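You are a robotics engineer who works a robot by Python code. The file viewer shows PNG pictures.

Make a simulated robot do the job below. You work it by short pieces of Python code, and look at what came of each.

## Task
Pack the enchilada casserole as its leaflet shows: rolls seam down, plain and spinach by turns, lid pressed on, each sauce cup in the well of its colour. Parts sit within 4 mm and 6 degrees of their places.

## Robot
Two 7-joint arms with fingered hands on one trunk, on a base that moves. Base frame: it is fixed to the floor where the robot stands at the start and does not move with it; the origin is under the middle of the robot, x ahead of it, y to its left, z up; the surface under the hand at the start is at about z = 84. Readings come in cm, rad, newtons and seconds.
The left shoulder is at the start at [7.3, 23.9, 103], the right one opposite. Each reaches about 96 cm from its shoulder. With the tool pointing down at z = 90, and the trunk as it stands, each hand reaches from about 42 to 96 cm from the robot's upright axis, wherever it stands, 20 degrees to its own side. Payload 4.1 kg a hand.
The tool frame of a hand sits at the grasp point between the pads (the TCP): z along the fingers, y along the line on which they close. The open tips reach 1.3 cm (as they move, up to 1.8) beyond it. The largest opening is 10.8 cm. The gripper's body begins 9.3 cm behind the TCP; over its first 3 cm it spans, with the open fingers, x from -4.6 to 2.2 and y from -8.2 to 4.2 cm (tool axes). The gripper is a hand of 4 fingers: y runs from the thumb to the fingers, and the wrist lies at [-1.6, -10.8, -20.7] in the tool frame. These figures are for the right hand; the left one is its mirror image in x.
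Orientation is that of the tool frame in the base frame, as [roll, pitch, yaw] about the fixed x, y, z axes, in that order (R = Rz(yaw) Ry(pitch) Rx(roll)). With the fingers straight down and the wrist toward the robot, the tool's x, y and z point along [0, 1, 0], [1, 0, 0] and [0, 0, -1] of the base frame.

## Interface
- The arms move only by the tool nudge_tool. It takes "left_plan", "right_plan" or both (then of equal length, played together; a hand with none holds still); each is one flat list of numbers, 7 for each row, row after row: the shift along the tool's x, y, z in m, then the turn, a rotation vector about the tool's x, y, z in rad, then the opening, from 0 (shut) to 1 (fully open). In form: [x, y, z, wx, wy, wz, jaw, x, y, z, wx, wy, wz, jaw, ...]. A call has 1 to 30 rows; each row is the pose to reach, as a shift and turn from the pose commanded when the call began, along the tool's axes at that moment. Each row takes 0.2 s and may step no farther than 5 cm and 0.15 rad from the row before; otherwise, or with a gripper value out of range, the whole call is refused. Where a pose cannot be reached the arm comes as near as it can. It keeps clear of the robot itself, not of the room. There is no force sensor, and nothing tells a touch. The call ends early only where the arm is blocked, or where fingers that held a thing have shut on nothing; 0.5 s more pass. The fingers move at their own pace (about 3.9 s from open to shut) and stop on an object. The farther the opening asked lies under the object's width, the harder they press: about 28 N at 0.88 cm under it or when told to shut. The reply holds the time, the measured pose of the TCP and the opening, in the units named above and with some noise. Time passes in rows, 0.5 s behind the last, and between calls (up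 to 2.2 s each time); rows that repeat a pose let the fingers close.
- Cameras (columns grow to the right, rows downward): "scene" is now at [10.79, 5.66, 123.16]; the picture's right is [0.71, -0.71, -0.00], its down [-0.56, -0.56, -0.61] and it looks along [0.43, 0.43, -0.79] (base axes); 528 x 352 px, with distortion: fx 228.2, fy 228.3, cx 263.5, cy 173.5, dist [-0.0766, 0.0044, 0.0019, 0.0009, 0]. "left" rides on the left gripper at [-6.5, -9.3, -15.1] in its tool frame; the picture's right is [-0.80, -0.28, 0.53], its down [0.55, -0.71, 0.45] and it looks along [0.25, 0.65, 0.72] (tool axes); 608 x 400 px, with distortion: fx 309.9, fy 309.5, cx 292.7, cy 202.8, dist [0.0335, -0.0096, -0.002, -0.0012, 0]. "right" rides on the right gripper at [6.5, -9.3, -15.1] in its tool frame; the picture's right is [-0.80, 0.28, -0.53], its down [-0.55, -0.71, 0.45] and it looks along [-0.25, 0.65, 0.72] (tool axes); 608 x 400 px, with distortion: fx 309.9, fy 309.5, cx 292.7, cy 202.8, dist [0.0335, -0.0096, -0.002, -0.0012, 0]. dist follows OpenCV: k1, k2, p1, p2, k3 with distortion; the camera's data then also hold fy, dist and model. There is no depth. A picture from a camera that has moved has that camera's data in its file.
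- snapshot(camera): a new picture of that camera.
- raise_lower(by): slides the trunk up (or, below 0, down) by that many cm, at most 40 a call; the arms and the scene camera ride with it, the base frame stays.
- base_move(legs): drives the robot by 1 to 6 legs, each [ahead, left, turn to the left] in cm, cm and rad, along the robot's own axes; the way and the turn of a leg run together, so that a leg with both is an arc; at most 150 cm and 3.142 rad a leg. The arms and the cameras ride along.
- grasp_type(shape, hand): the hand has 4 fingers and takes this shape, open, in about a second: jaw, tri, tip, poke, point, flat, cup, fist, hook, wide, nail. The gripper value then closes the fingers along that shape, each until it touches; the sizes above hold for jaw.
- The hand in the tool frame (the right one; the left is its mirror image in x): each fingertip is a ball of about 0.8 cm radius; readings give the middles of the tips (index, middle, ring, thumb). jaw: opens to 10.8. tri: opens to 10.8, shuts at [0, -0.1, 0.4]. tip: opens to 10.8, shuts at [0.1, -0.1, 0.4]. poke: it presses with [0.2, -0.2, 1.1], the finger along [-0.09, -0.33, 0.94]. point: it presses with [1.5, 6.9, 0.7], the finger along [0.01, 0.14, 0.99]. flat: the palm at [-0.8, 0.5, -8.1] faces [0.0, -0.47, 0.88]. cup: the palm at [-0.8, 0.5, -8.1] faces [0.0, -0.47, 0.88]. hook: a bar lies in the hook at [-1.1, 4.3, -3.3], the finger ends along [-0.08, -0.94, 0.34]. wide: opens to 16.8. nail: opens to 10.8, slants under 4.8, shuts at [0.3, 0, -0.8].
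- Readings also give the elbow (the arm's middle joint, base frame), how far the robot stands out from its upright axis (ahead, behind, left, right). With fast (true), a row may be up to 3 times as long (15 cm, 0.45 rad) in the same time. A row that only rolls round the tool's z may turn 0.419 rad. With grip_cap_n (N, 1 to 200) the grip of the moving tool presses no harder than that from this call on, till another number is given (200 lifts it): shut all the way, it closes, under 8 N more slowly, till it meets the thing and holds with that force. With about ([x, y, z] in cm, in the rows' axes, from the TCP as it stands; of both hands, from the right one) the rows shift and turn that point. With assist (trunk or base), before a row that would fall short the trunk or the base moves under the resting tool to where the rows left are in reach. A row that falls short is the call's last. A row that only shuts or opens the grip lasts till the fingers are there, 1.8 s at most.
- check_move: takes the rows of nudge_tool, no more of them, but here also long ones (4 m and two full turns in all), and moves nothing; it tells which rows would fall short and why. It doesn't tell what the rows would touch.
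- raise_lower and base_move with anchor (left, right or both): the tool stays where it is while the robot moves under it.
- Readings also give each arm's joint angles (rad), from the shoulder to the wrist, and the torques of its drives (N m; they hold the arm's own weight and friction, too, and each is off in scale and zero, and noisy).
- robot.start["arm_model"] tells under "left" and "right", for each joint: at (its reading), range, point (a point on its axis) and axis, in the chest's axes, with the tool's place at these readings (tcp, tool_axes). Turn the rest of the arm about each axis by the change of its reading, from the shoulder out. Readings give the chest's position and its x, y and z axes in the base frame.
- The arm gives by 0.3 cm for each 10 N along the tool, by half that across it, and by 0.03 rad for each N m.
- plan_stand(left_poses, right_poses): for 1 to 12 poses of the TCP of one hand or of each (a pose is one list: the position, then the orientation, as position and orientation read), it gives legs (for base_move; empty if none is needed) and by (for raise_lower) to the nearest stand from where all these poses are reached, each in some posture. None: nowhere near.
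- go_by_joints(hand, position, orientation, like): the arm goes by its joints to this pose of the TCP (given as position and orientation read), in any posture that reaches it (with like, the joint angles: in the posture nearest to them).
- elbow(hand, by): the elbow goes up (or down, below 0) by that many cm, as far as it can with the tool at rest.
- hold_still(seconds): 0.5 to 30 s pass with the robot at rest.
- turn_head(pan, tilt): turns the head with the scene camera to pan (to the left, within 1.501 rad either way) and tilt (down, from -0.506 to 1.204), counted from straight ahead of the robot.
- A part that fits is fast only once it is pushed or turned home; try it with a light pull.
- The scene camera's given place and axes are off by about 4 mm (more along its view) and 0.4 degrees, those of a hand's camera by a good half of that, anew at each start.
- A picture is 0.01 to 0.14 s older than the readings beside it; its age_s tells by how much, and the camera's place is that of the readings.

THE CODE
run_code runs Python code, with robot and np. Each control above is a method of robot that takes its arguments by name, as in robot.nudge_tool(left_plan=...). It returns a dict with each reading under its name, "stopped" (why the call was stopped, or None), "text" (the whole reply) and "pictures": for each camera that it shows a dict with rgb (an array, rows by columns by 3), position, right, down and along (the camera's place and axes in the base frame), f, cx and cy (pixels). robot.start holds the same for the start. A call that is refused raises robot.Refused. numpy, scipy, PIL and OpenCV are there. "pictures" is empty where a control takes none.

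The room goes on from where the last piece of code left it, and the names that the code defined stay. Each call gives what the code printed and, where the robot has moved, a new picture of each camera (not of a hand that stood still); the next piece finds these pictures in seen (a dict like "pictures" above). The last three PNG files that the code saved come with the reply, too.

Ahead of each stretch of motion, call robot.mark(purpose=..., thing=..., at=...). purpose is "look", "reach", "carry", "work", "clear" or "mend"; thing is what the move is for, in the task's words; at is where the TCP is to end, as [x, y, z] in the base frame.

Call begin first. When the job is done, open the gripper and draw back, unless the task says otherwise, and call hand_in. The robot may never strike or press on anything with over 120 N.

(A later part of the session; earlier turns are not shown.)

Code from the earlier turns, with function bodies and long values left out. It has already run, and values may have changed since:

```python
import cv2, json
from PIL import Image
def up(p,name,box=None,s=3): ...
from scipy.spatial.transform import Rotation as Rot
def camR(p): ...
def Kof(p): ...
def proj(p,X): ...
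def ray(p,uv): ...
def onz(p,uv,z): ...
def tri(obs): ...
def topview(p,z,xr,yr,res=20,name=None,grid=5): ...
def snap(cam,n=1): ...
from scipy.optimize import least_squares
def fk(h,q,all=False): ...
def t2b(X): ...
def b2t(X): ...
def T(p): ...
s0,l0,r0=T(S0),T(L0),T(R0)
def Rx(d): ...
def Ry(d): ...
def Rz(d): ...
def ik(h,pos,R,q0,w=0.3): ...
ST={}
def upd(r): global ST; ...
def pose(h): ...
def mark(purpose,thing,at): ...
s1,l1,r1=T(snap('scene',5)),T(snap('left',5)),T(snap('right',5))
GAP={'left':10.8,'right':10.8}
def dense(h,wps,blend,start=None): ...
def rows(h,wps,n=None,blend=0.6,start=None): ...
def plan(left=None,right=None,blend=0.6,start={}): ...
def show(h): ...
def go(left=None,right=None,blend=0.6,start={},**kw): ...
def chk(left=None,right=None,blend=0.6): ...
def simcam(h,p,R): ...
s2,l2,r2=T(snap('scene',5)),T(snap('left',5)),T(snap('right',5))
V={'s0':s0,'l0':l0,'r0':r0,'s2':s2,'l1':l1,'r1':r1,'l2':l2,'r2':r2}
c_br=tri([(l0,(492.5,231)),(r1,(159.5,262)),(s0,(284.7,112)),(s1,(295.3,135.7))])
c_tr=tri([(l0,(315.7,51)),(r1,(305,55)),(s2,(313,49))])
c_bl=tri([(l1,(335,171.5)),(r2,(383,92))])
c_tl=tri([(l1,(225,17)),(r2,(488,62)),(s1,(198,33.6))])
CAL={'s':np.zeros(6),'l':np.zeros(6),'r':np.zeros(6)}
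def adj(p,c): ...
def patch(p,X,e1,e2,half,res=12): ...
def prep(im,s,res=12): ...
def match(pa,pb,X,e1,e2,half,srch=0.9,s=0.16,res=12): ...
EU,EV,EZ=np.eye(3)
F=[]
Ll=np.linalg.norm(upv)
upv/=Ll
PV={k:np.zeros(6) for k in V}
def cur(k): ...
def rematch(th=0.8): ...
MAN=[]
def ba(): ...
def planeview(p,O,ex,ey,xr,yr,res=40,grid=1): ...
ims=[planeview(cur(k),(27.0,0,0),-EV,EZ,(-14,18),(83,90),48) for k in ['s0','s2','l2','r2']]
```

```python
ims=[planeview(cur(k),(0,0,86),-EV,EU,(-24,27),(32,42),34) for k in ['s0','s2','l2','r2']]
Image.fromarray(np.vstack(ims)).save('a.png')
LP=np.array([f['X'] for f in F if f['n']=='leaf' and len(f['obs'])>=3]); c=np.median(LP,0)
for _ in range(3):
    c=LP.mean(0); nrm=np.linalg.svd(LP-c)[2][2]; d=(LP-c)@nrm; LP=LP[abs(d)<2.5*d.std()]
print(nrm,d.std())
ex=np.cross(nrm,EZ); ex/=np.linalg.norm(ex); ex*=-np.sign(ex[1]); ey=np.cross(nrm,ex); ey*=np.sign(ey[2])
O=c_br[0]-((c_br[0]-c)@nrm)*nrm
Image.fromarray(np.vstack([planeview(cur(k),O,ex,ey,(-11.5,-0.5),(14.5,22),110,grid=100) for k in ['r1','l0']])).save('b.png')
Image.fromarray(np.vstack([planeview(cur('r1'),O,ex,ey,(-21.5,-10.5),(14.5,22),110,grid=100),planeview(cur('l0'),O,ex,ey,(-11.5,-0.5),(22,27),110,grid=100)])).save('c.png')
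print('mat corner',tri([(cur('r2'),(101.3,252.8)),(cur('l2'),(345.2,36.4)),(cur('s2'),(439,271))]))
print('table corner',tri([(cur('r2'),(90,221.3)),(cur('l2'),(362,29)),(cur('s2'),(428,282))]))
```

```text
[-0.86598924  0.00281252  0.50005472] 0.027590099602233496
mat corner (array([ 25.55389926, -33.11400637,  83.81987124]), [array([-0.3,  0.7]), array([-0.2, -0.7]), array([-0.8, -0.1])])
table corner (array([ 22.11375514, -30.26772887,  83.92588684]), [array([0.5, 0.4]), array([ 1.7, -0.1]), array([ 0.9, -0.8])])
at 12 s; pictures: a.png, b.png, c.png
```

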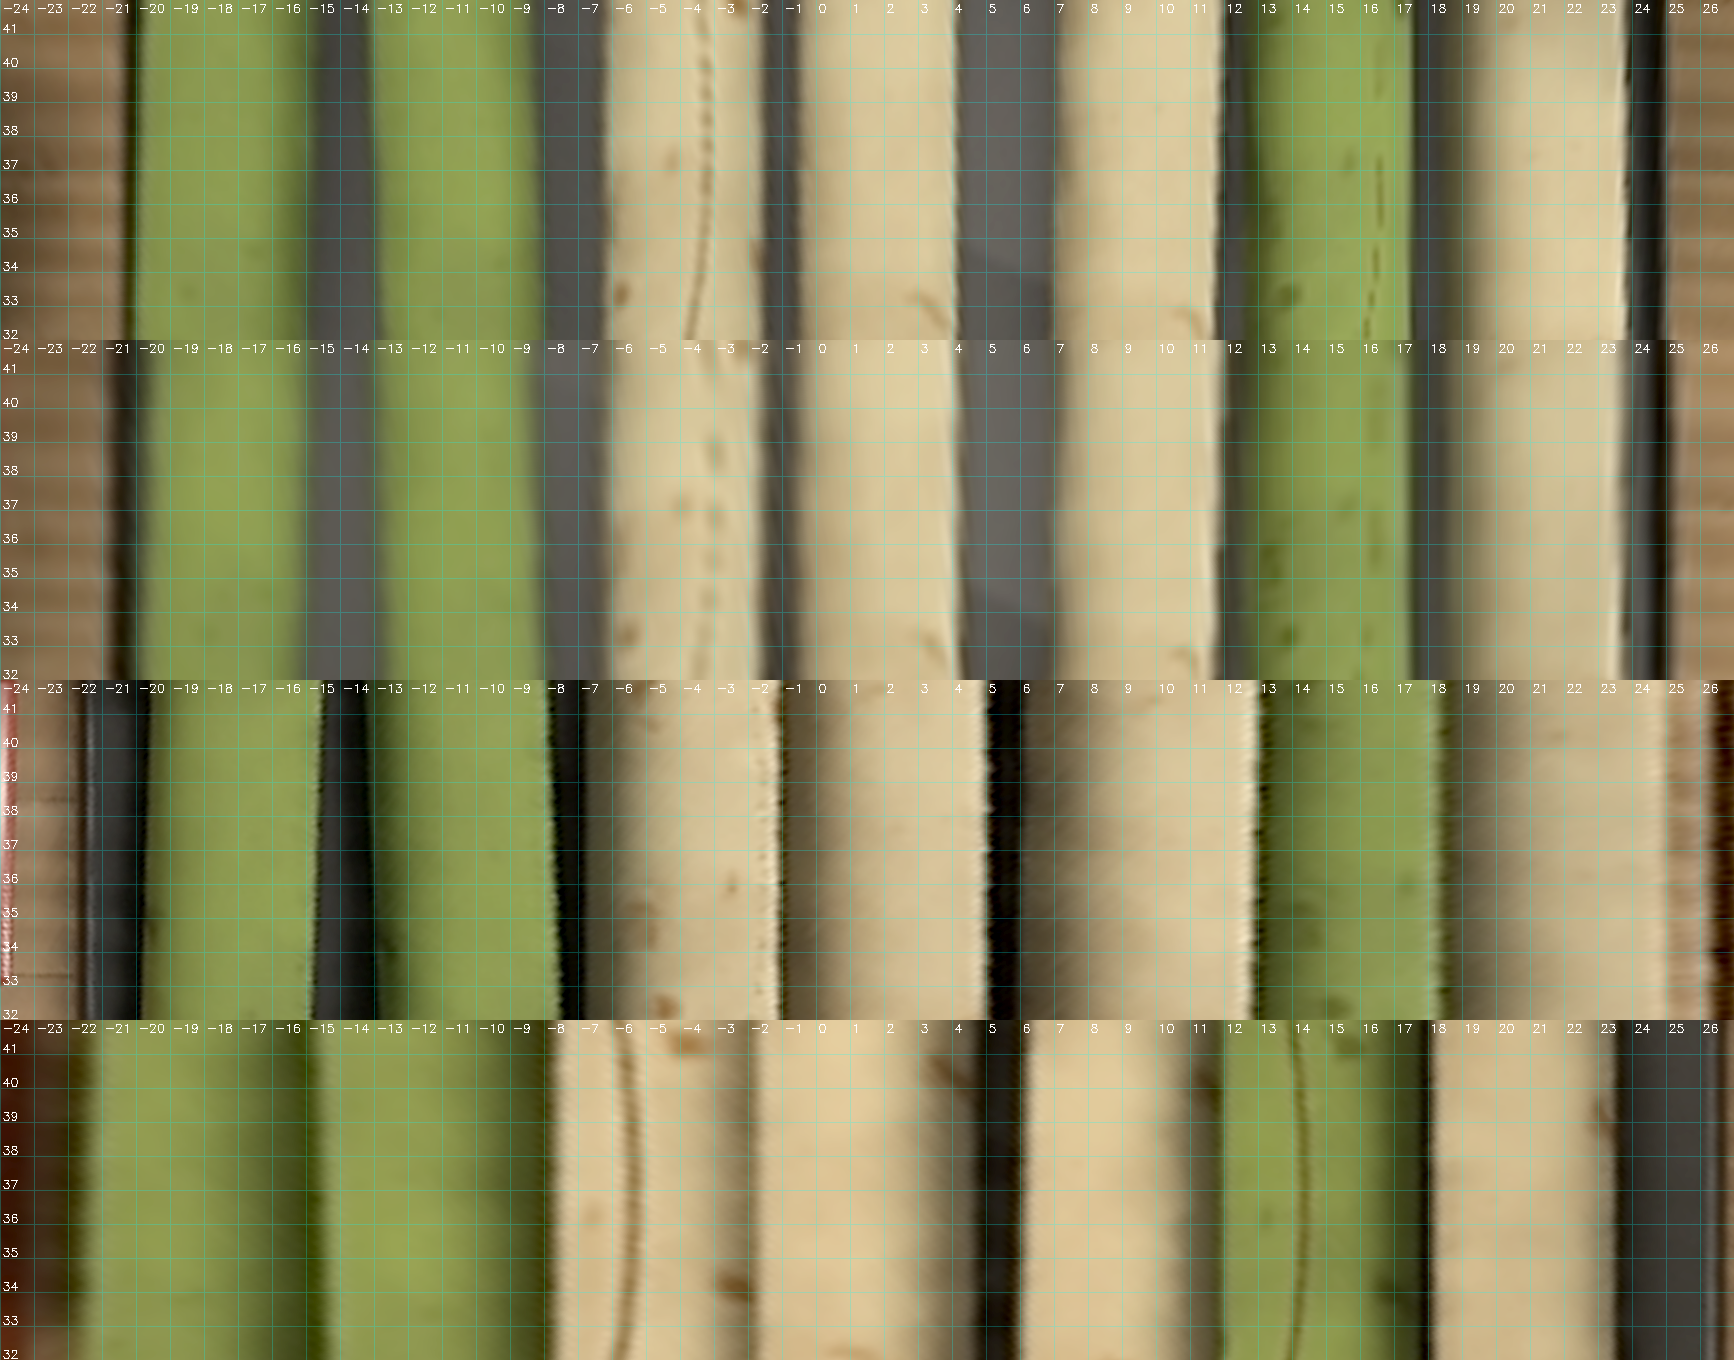

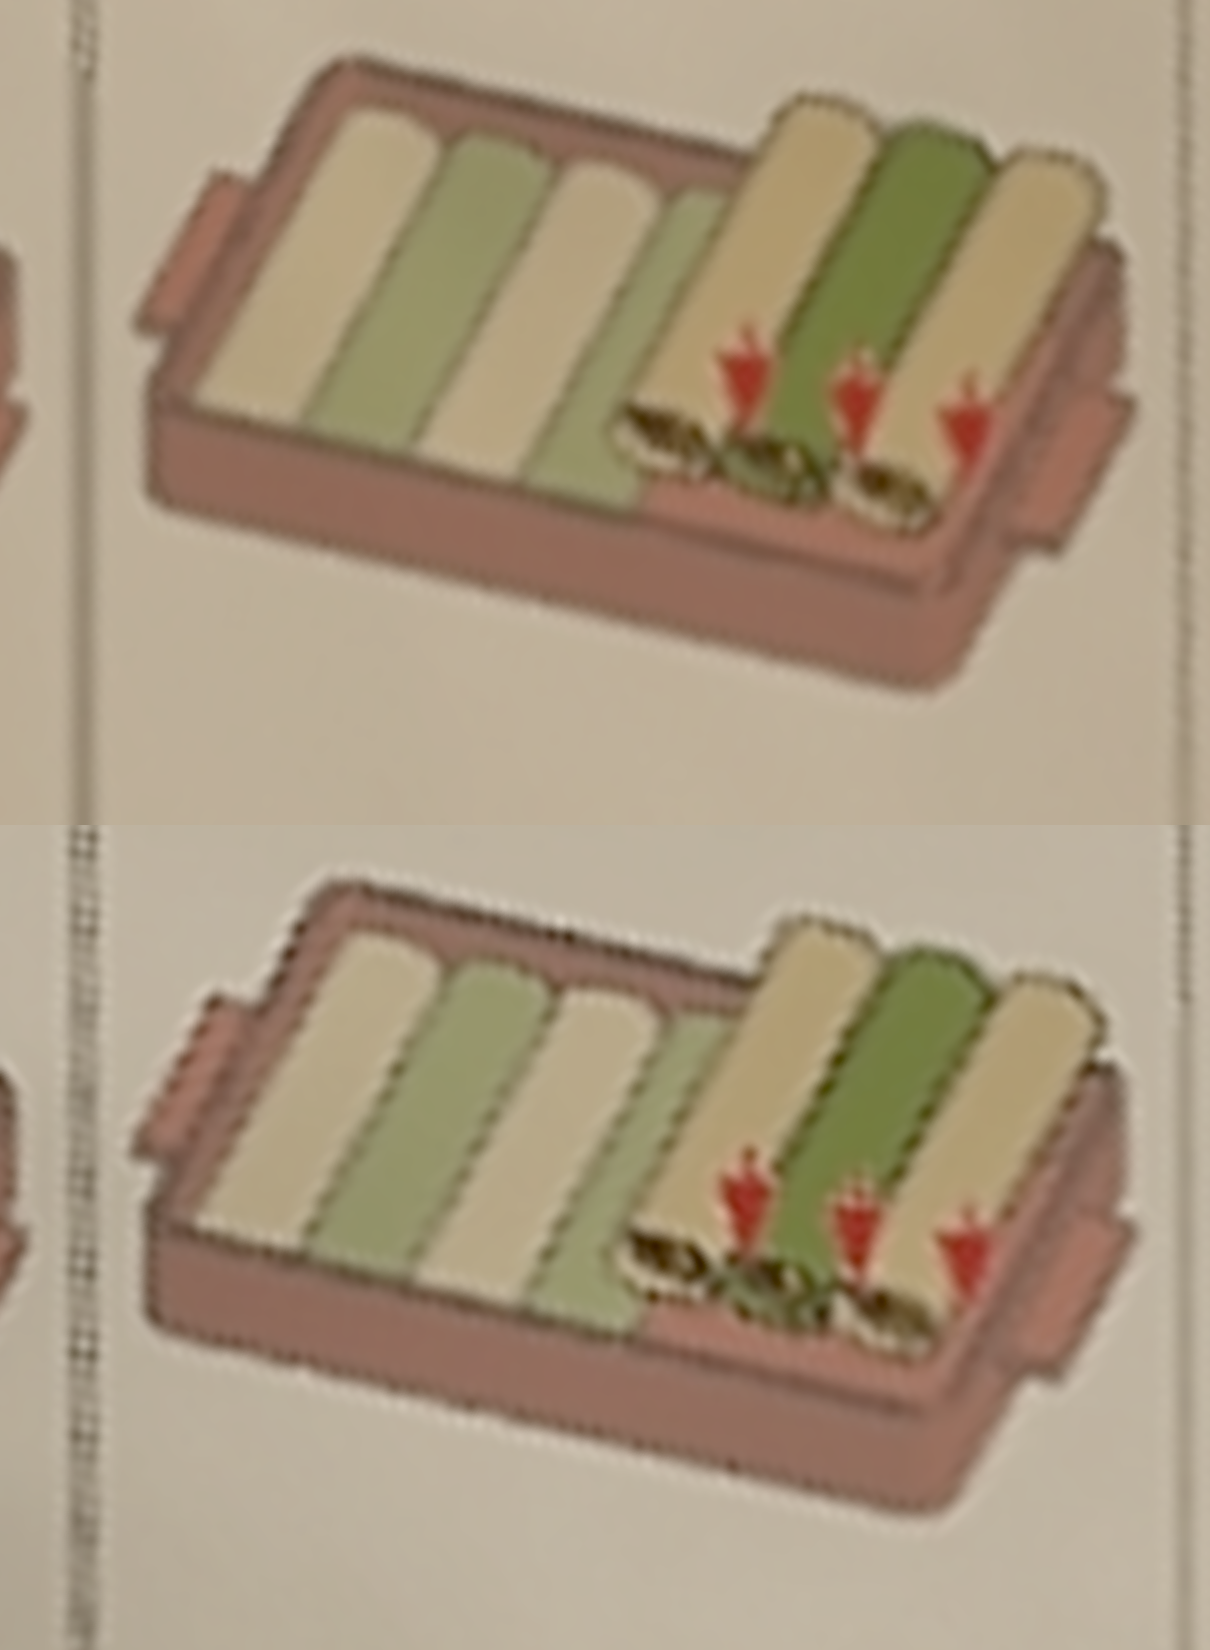

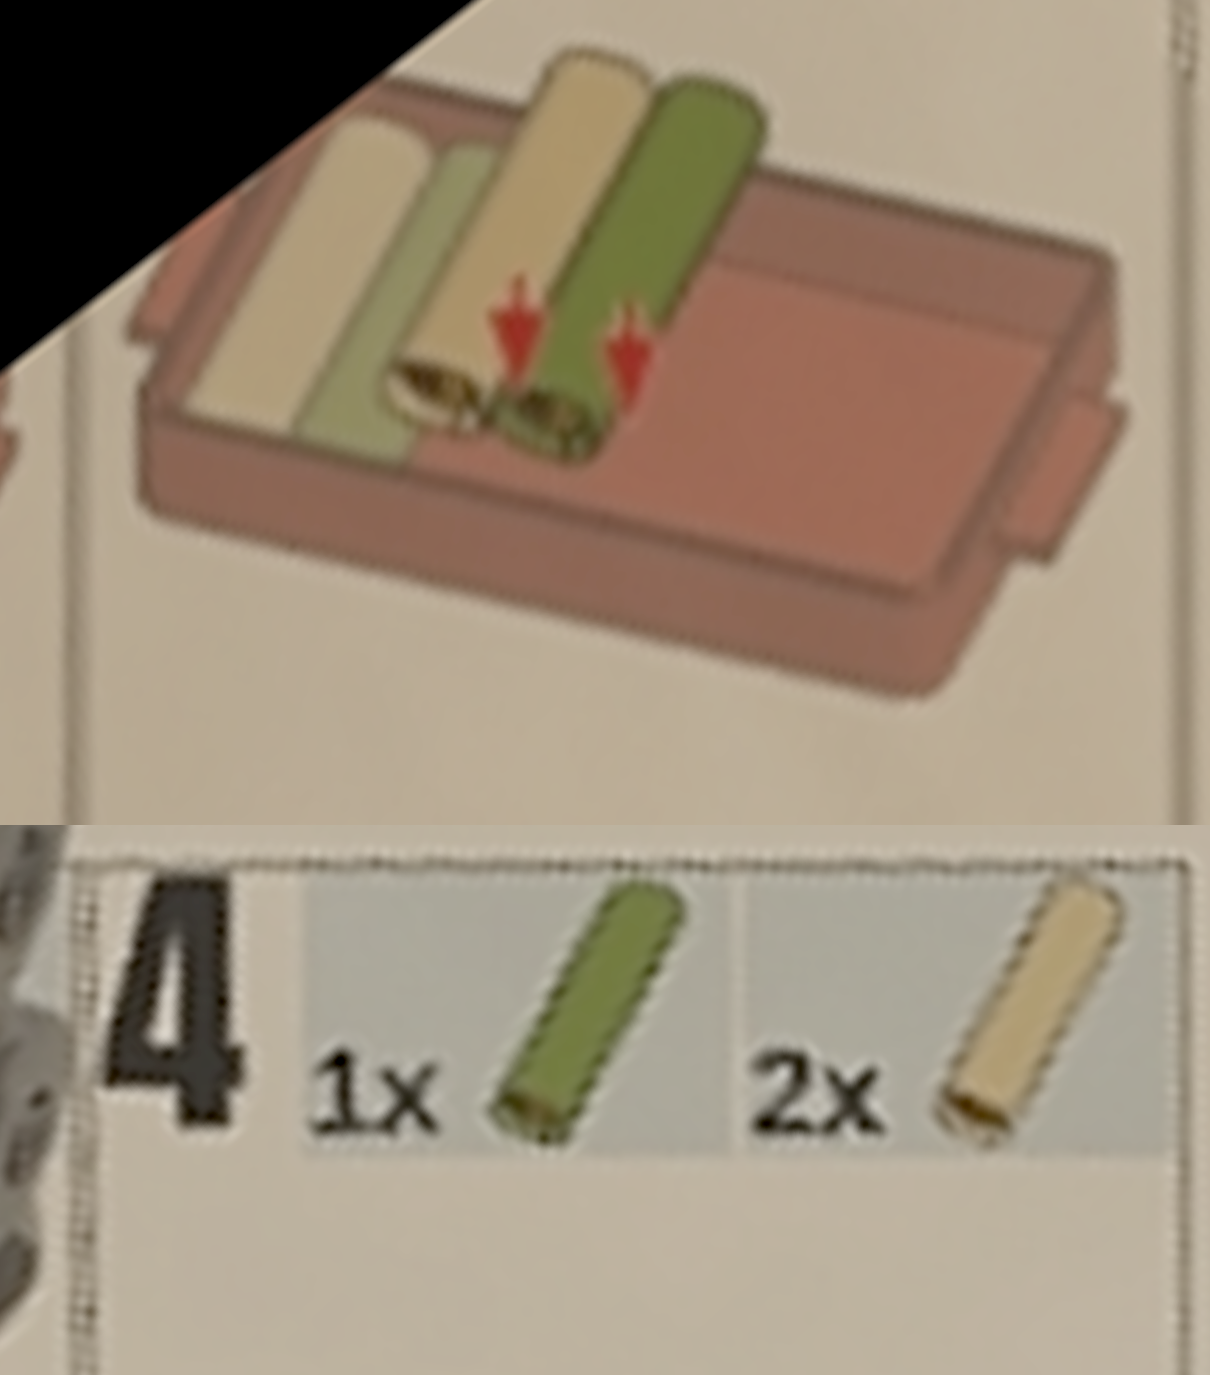

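```python
N=None
E={'s0':[(-19.95,-15.0),(-12.95,-8.15),(-6.2,-1.55),(-.5,4.15),(7.0,11.85),(N,17.55),(N,23.85)],
's2':[(-19.7,-15.05),(-12.8,-8.15),(-6.15,-1.6),(-.5,4.2),(7.1,11.85),(N,17.5),(N,23.8)],
'l2':[(-19.72,-14.65),(-13.1,-7.7),(-6.8,-1.05),(N,5.05),(6.05,12.95),(N,18.35),(N,25.05)],
'r2':[(-21.45,N),(-14.6,N),(-7.7,N),(-1.8,4.8),(6.1,N),(11.95,17.7),(18.15,23.5)]}
NM=['G1','G2','P3','P4','P5','G6','P7']
def sup(n,a,b,e): q=e/(e-1); return (abs(a*n[0])**q+abs(b*n[1])**q)**(1/q)
def res(x,pr=False):
    a,b,e,zc=x[:4]; o=[]
    for k in E:
        C=cur(k)['position']
        for i,pair in enumerate(E[k]):
            for sg,w in zip((-1,1),pair):
                if w is None: continue
                d=np.array([w+C[1],86-C[2]]); d/=np.linalg.norm(d); n=np.array([-d[1],d[0]])*sg
                h=n@(np.array([w-x[4+i],86-zc])); o.append(h-sup(n,a,b,e))
                if pr: print(k,NM[i],round(np.degrees(np.arctan2(n[1],n[0]))),round(h,2),round(o[-1],2),end=' | ')
    o.append(zc+b-87.78)
    return o
s=least_squares(res,[2.3,1.8,2.3,86,-17.4,-10.5,-3.9,1.8,9.4,15.1,21.2]); print(np.round(s.x,2)); res(s.x,True)
ims=[planeview(cur(k),(0,0,86.6),-EV,EU,(-22,26),yr,36) for yr in [(44,50),(24,30)] for k in ['l2','r2','s0']]
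Image.fromarray(np.vstack(ims)).save('a.png')
print(ST['left_fingertips'])
```

```text
[  2.28   1.72   2.79  86.08 -17.34 -10.5   -3.93   1.78   9.36  14.91
  21.02]
s0 G1 153 2.29 -0.03 | s0 G1 -21 2.21 -0.11 | s0 G2 162 2.3 -0.02 | s0 G2 -11 2.32 0.01 | s0 P3 172 2.24 -0.06 | s0 P3 -1 2.38 0.1 | s0 P4 -180 2.28 0.01 | s0 P4 8 2.33 0.04 | s0 P5 -168 2.33 0.02 | s0 P5 19 2.33 0.01 | s0 G6 26 2.33 0.02 | s0 P7 34 2.31 0.02 | s2 G1 169 2.3 -0.01 | s2 G1 -7 2.28 -0.02 | s2 G2 175 2.28 -0.01 | s2 G2 0 2.35 0.07 | s2 P3 -178 2.22 -0.06 | s2 P3 6 2.31 0.01 | s2 P4 -173 2.28 -0.02 | s2 P4 11 2.35 0.04 | s2 P5 -166 2.21 -0.1 | s2 P5 18 2.34 0.02 | s2 G6 23 2.35 0.03 | s2 P7 28 2.42 0.11 | l2 G1 -159 2.25 -0.07 | l2 G1 28 2.33 0.02 | l2 G2 -150 2.3 -0.01 | l2 G2 36 2.23 -0.05 | l2 P3 -143 2.36 0.08 | l2 P3 42 2.09 -0.15 | l2 P4 47 2.18 -0.02 | l2 P5 -133 2.31 0.11 | l2 P5 52 2.15 0.0 | l2 G6 55 1.92 -0.2 | l2 P7 58 2.07 -0.01 | r2 G1 121 2.07 -0.01 | r2 G2 124 2.23 0.12 | r2 P3 127 2.22 0.08 | r2 P4 130 2.26 0.09 | r2 P4 -45 2.18 -0.03 | r2 P5 136 2.27 0.05 | r2 G6 140 2.21 -0.04 | r2 G6 -35 2.33 0.05 | r2 P7 145 2.31 0.02 | r2 P7 -30 2.2 -0.11 | [[-0.77, 3.53, 0.39], [0.93, 3.34, 0.49], [2.65, 3.48, -0.04], [0.34, -3.44, 0.35]]
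at 12 s; pictures: a.png
```

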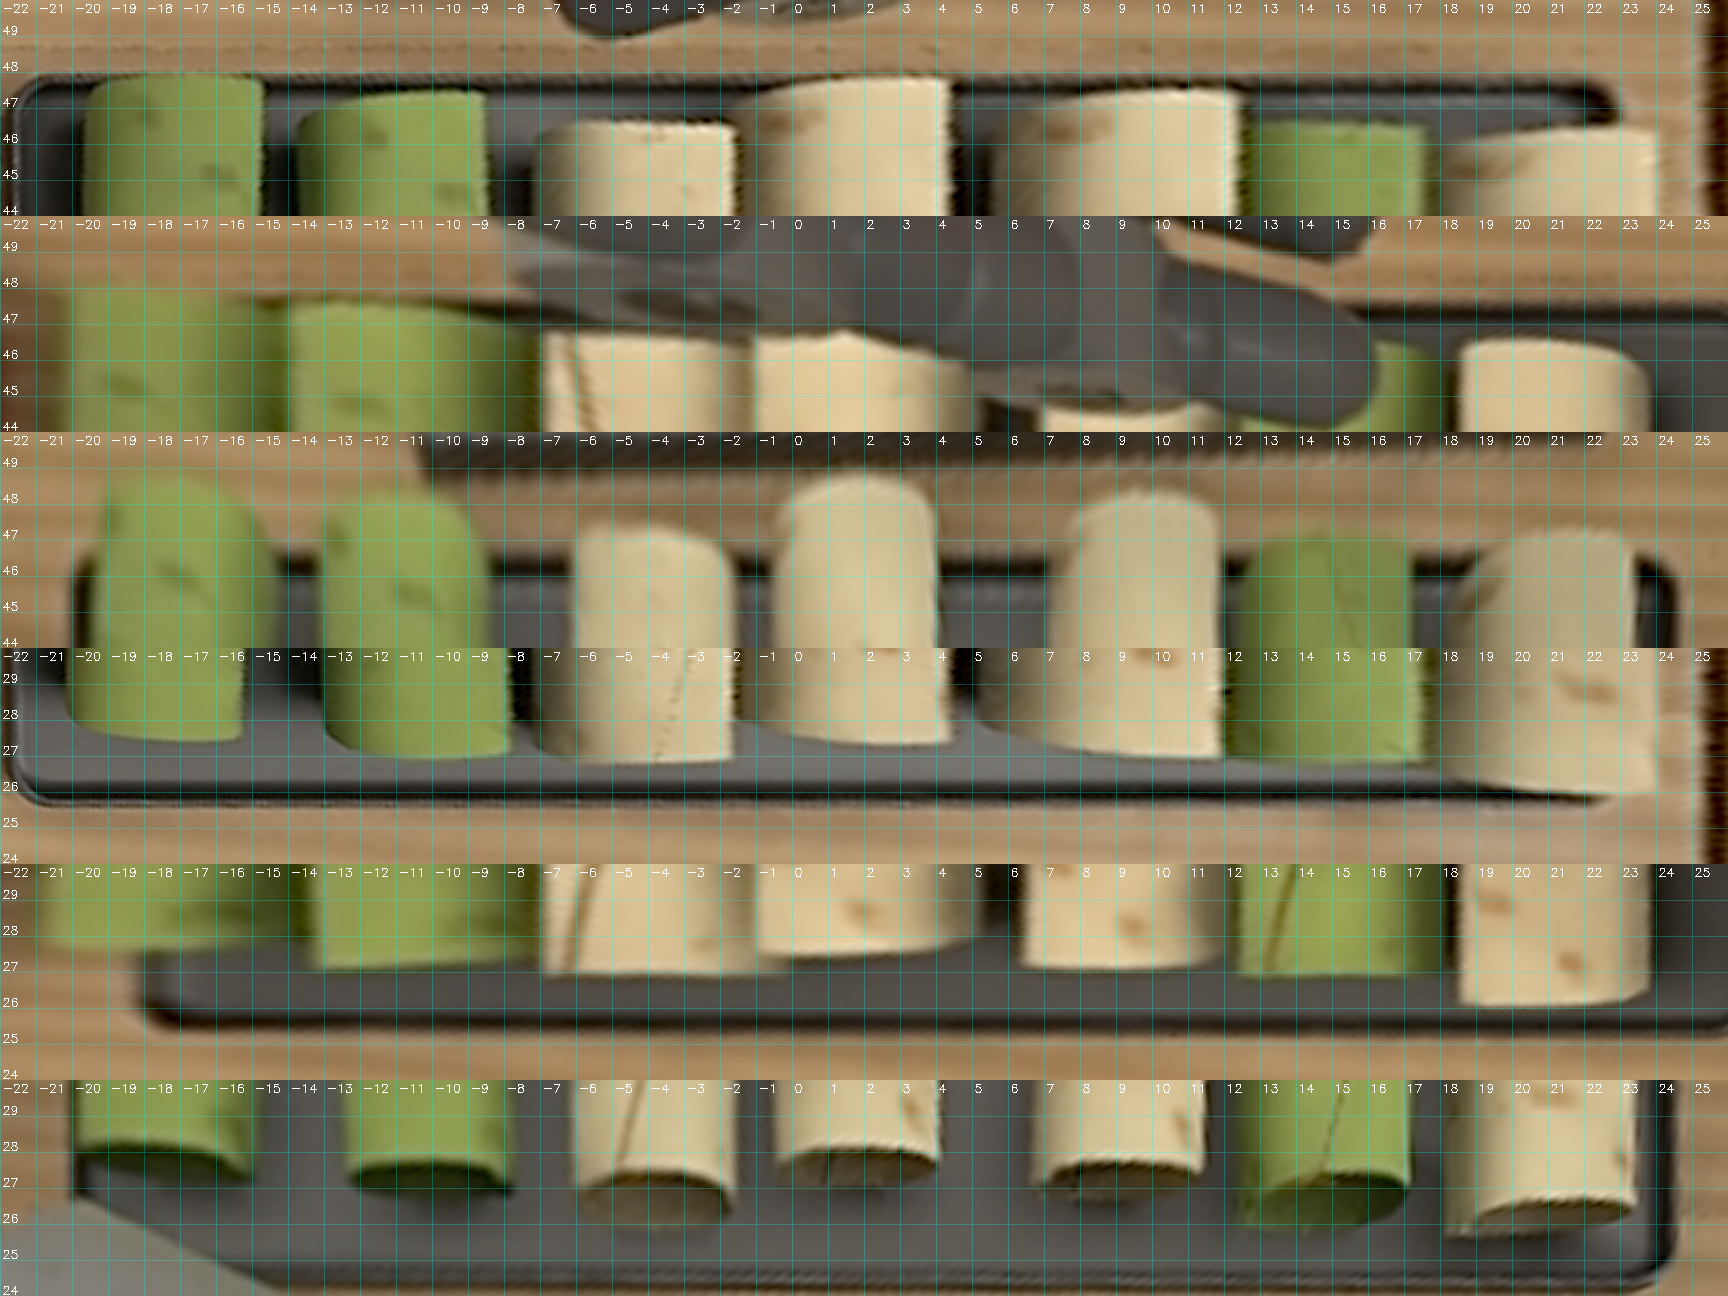

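```python
ROLL={'G1':(37.7,17.34,-1.86),'G2':(37.27,10.5,2.26),'P3':(36.75,3.9,-0.15),'P4':(37.62,-1.8,0.15),'P5':(37.27,-9.36,-1.65),'G6':(36.72,-14.93,0),'P7':(36.28,-21.02,-0.2)}
ZC=86.0; RA,RB,RN=2.28,1.8,2.7
def tipat(deg):
    n=np.array([np.cos(np.radians(deg)),np.sin(np.radians(deg))]); q=RN/(RN-1); h=sup(n,RA,RB,RN)
    return np.sign(n)*np.array([RA,RB])*(abs(n*np.array([RA,RB]))/h)**(q-1)+0.8*n
def grip(h,th,fi,along=0):
    # hand pose in the roll frame (x along, y left, z up); th, fi: contact normals above the level
    sg=1 if h=='left' else -1
    t=tipat(th); f=tipat(fi); t=np.array([along,sg*t[0],t[1]]); f=np.array([along,-sg*f[0],f[1]])
    y=(f-t)/np.linalg.norm(f-t); x=np.array([sg,0,0.]); z=np.cross(x,y)
    return (t+f)/2-0.4*z-np.array([0.35,0,0]), np.c_[x,y,z], np.linalg.norm(f-t)-1.6
def at(c,R,g): return np.array(c)+R@g[0], R@g[1]
def rollpose(n): u,v,y=ROLL[n]; return np.array([u,v,ZC]),Rz(y)
def look(cam,n=3):
    return adj(T(snap(cam,n)),CAL[cam[0]])
def drawroll(c,R):
    t=np.linspace(0,2*np.pi,60); y=RA*np.sign(np.cos(t))*abs(np.cos(t))**(2/RN); z=RB*np.sign(np.sin(t))*abs(np.sin(t))**(2/RN)
    return [np.c_[s*(10.05+0.2*z/RB),y,z]@R.T+c for s in (-1,-0.5,0,0.5,1)]
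def overlay(p,curves,box=None,s=3,pts=[],gam=0.7):
    im=p['rgb']; box=box or (0,0,im.shape[1],im.shape[0])
    im=cv2.resize(im[box[1]:box[3],box[0]:box[2]],None,fx=s,fy=s,interpolation=cv2.INTER_CUBIC); im=(255*(im/255.)**gam).astype(np.uint8)
    for c in curves:
        uv=(proj(p,c)-box[:2]+0.5)*s-0.5
        for x in uv:
            if abs(x).max()<5000: cv2.circle(im,(int(round(x[0])),int(round(x[1]))),1,(0,255,255),-1)
    for X in pts:
        uv=(proj(p,X)[0]-box[:2]+0.5)*s-0.5; rr=0.8*p['f']/((X-p['position'])@p['along'])*s
        if abs(uv).max()<5000: cv2.circle(im,(int(uv[0]),int(uv[1])),int(rr),(255,0,255),1)
    return im
def tips(h):
    p,R=pose(h); return np.array(ST[h+'_fingertips'])@R.T+p
def sv(im,n): Image.fromarray(im).save(n)
g1=grip('left',56,-7); print(g1)
p,R=at(*rollpose('P7'),g1); print(p)
w=[(p+[0,3,9],R,5.2),(p+[0,0,4.5],R,5.2,2.5)]
chk(left=w)
```

```text
(array([-0.35      , -0.64667036,  1.13958789]), array([[ 1.        ,  0.        ,  0.        ],
       [ 0.        , -0.88908361,  0.45774484],
       [ 0.        , -0.45774484, -0.88908361]]), np.float64(4.226368335861753))
[ 35.92774483 -21.66544469  87.13958789]
15 every row is in reach
left fingertips at the last pose, as now bent (base frame): [[41.6, -8.9, 89.8], [43.2, -8.1, 89.8], [44.9, -7.8, 90.2], [40.2, -2.8, 93.1]]
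at 12 s; pictures: scene
```

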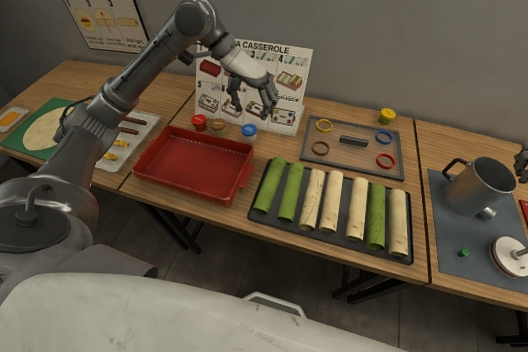

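```python
mark('reach','first plain roll',p)
go(left=w)
V['l3']=T(snap('left',3)); l3=cur('l3'); s3=look('scene'); r3=look('right')
cv=drawroll(*rollpose('P7'))+drawroll(*rollpose('G6'))
sv(overlay(l3,cv,(200,80,608,400),4,tips('left')),'a.png'); sv(overlay(r3,cv,(100,50,400,350),4,tips('left')),'b.png'); sv(overlay(s3,cv,(330,110,500,280),7,tips('left')),'c.png')
print(tips('left'))
```

```text
rows 15 ["left joints allow a turn about the tool's z of: [0.349, -0.873]"]
left [ 35.63 -21.6   91.79] x [ 1.    -0.004 -0.003] z [-0.001  0.46  -0.888] gap 5.3 elbow [ 30.  12. 119.] q [ 1.44 -0.14 -1.36  1.27  1.33 -1.32  0.09]
[[ 34.83451039 -24.43643641  89.860845  ]
 [ 36.5448072  -24.34506612  89.81684184]
 [ 38.31471896 -24.64029426  90.21452602]
 [ 35.99090161 -18.38556107  93.0593082 ]]
at 15 s; pictures: scene, left, a.png, b.png, c.png
```

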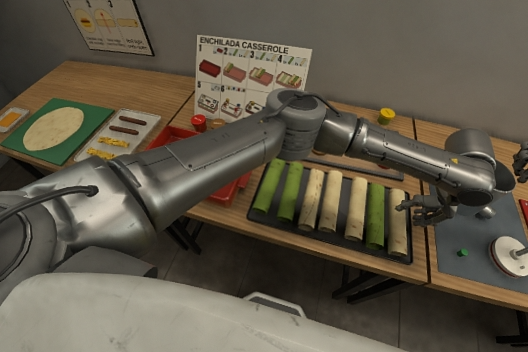

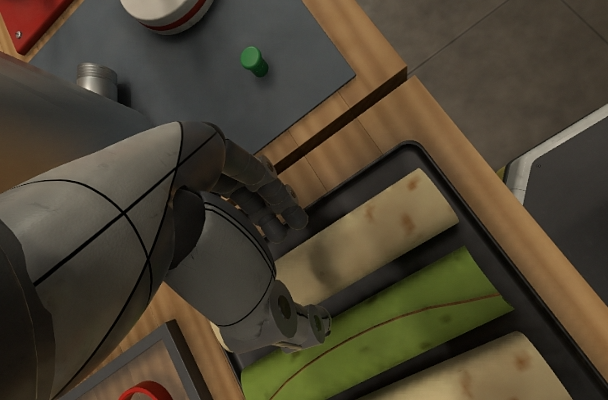

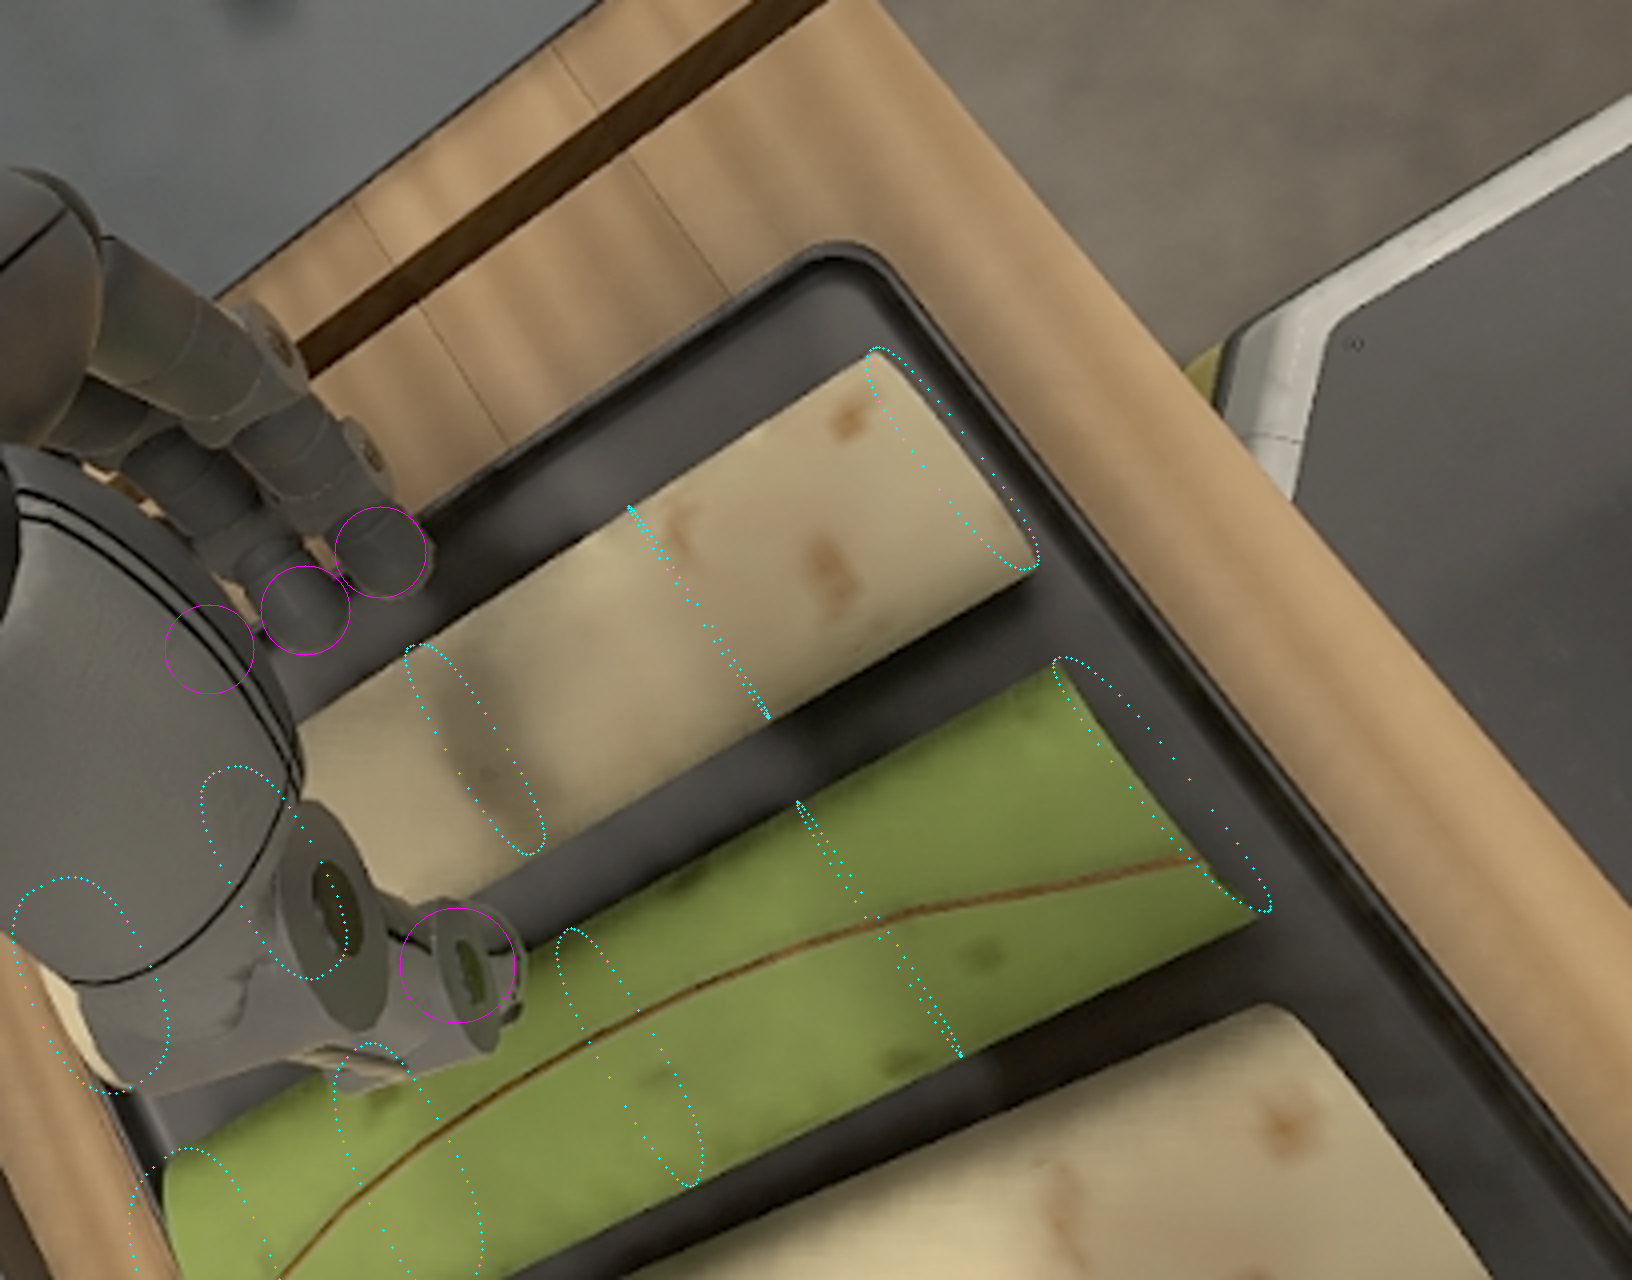

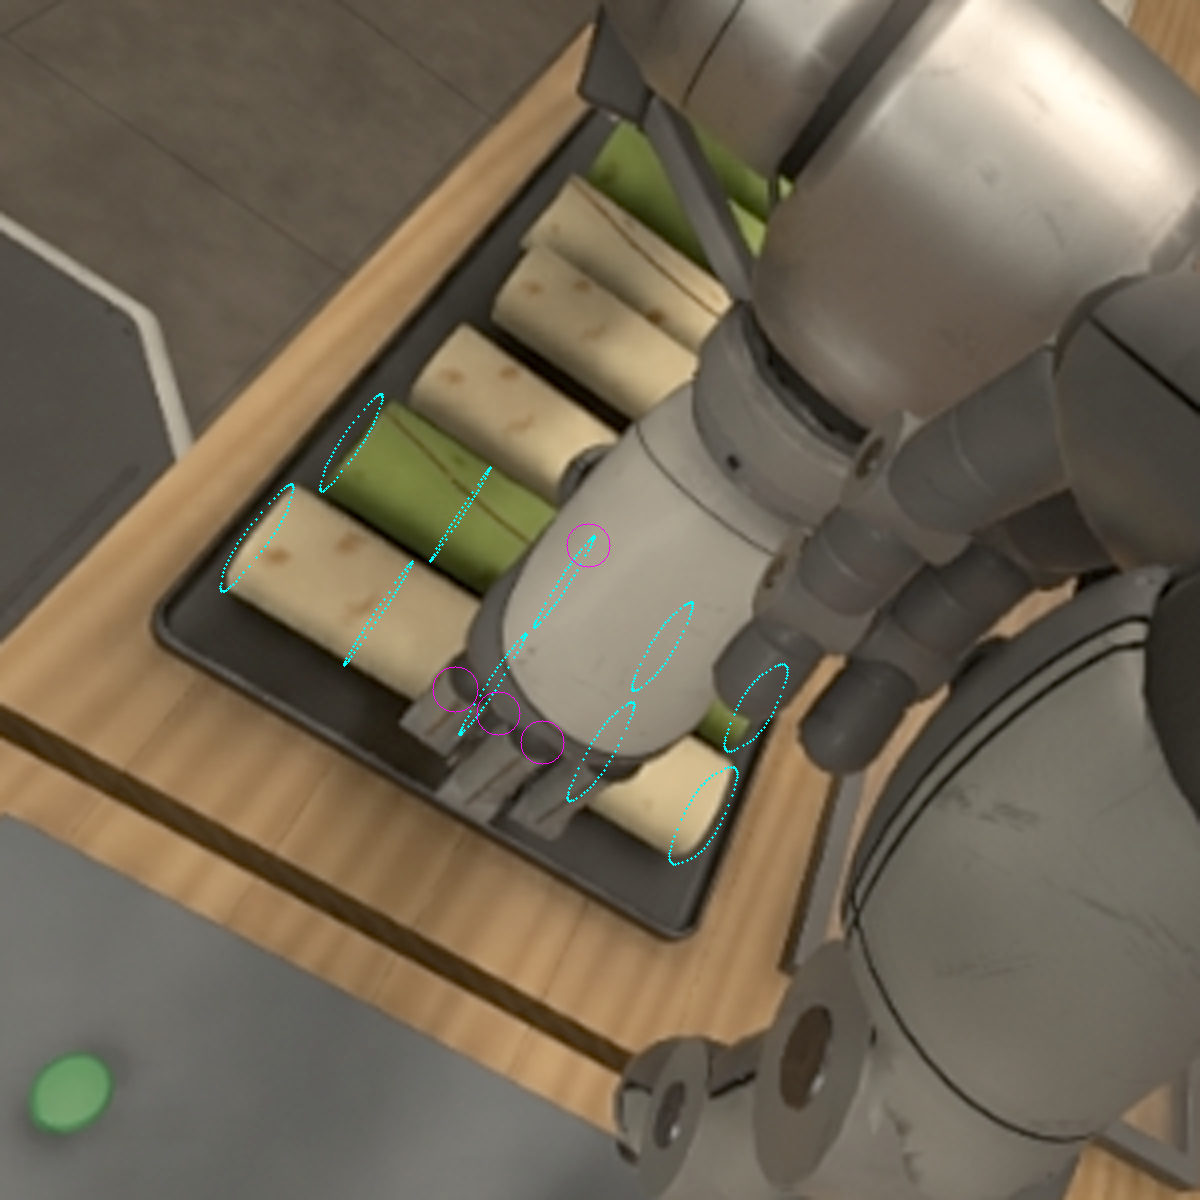

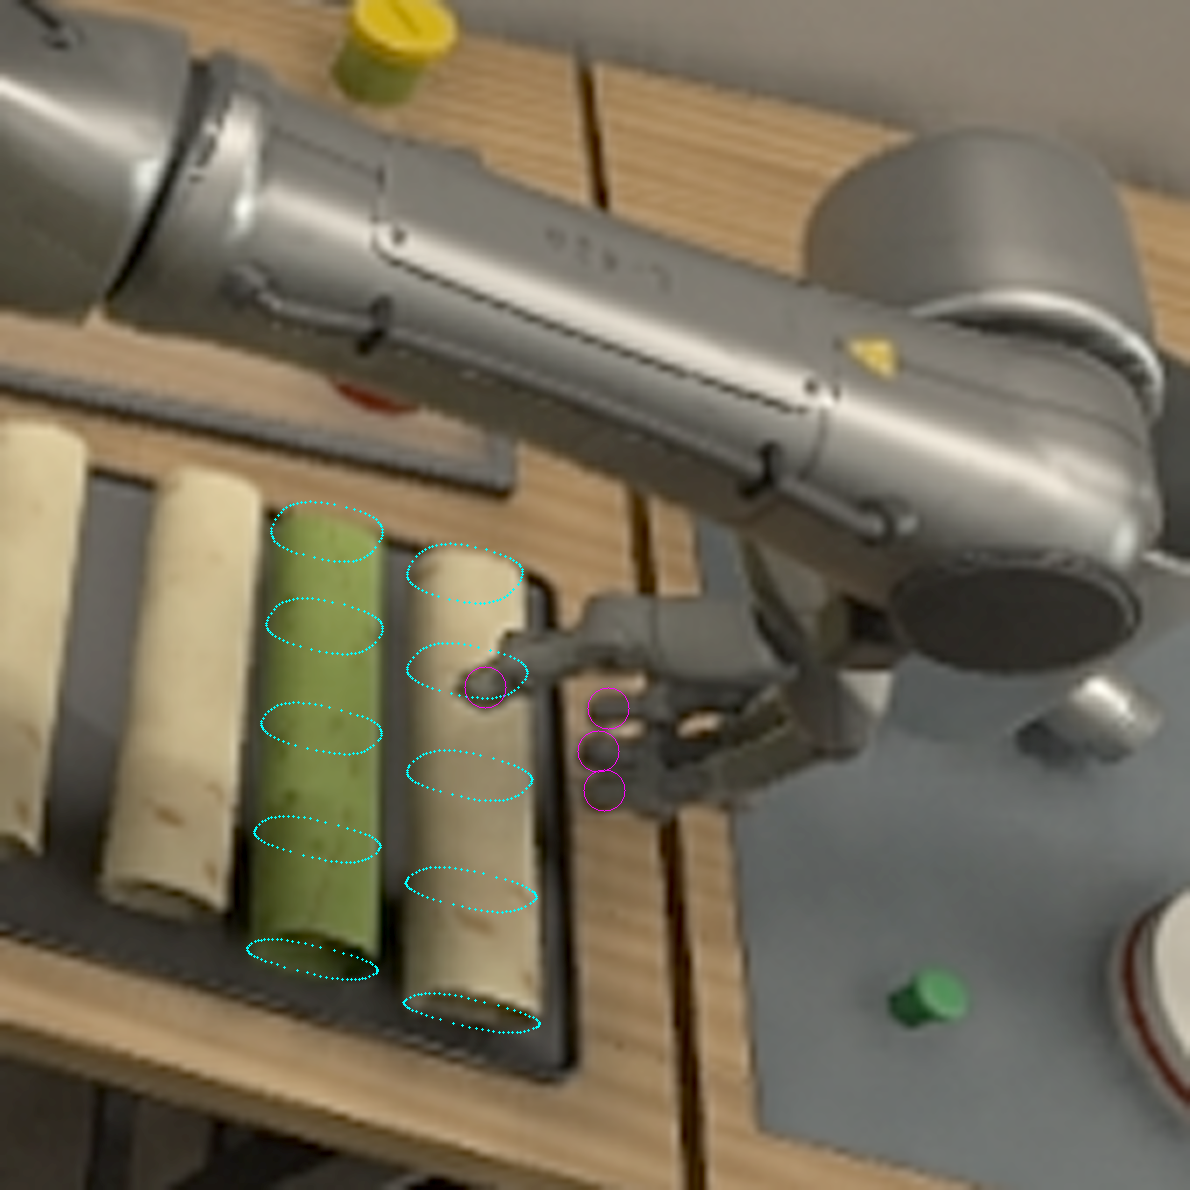

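```python
def seq(h,parts,**kw):
    # parts: lists of waypoints, or numbers (a grip row, opening in cm); one call
    p0,R0_=pose(h); st=(p0,R0_); out=[]; g0=GAP[h]; last=[0]*6
    for part in parts:
        if np.isscalar(part):
            GAP[h]=part; out.append(list(last)+[part/10.8])
        else:
            rw,ab=rows(h,part,None,kw.get('blend',0.6),st)
            for r_,a_ in zip(rw,ab):
                R_=st[1]@Rot.from_rotvec(r_[3:6]).as_matrix()
                last=list(R0_.T@(a_-p0)/100)+list(Rot.from_matrix(R0_.T@R_).as_rotvec()); out.append(last+[r_[6]])
            st=(ab[-1],R_); GAP[h]=rw[-1][6]*10.8
    kw.pop('blend',None); pl={h+'_plan':[float(x) for x in np.ravel(out)]}
    if kw.pop('check',False):
        GAP[h]=g0; print(len(out),robot.check_move(**pl)['text']); return
    try: r=upd(robot.nudge_tool(**pl,**kw))
    except Exception: GAP[h]=g0; raise
    extra=[l for l in r['text'].split('\n') if not l.startswith(('left_','right_','time_s','trunk travel','robot x','stands out','chest','head pan','left joints','right joints'))]
    print('rows',len(out),extra); show(h); return r
seq('left',[[(p+[0,0,0.05],R,5.2,1.3)],0],grip_cap_n=8)
print(tips('left')-rollpose('P7')[0]); print(ST['left_fingertips'])
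l4=look('left'); s4=look('scene')
sv(overlay(l4,cv[:5],(200,80,608,400),4,tips('left')),'a.png'); sv(overlay(s4,cv[:5],(330,110,500,280),7,tips('left')),'c.png')
```

```text
rows 6 []
left [ 35.84 -21.75  87.23] x [ 1.    -0.005  0.001] z [ 0.003  0.453 -0.892] gap 3.71 elbow [ 30.  11. 120.] q [ 1.49 -0.16 -1.53  1.2   1.44 -1.13  0.08]
[[-1.36911009 -2.59309339 -0.22206151]
 [ 0.61073398 -2.60889263 -0.1217229 ]
 [ 2.23053855 -2.58400475  0.23340212]
 [-0.08536938  2.276571    2.47810118]]
[[-0.92, 2.32, 0.45], [1.06, 2.28, 0.36], [2.68, 2.09, 0.06], [0.34, -3.25, 0.25]]
at 18 s; pictures: scene, left, a.png, c.png
```

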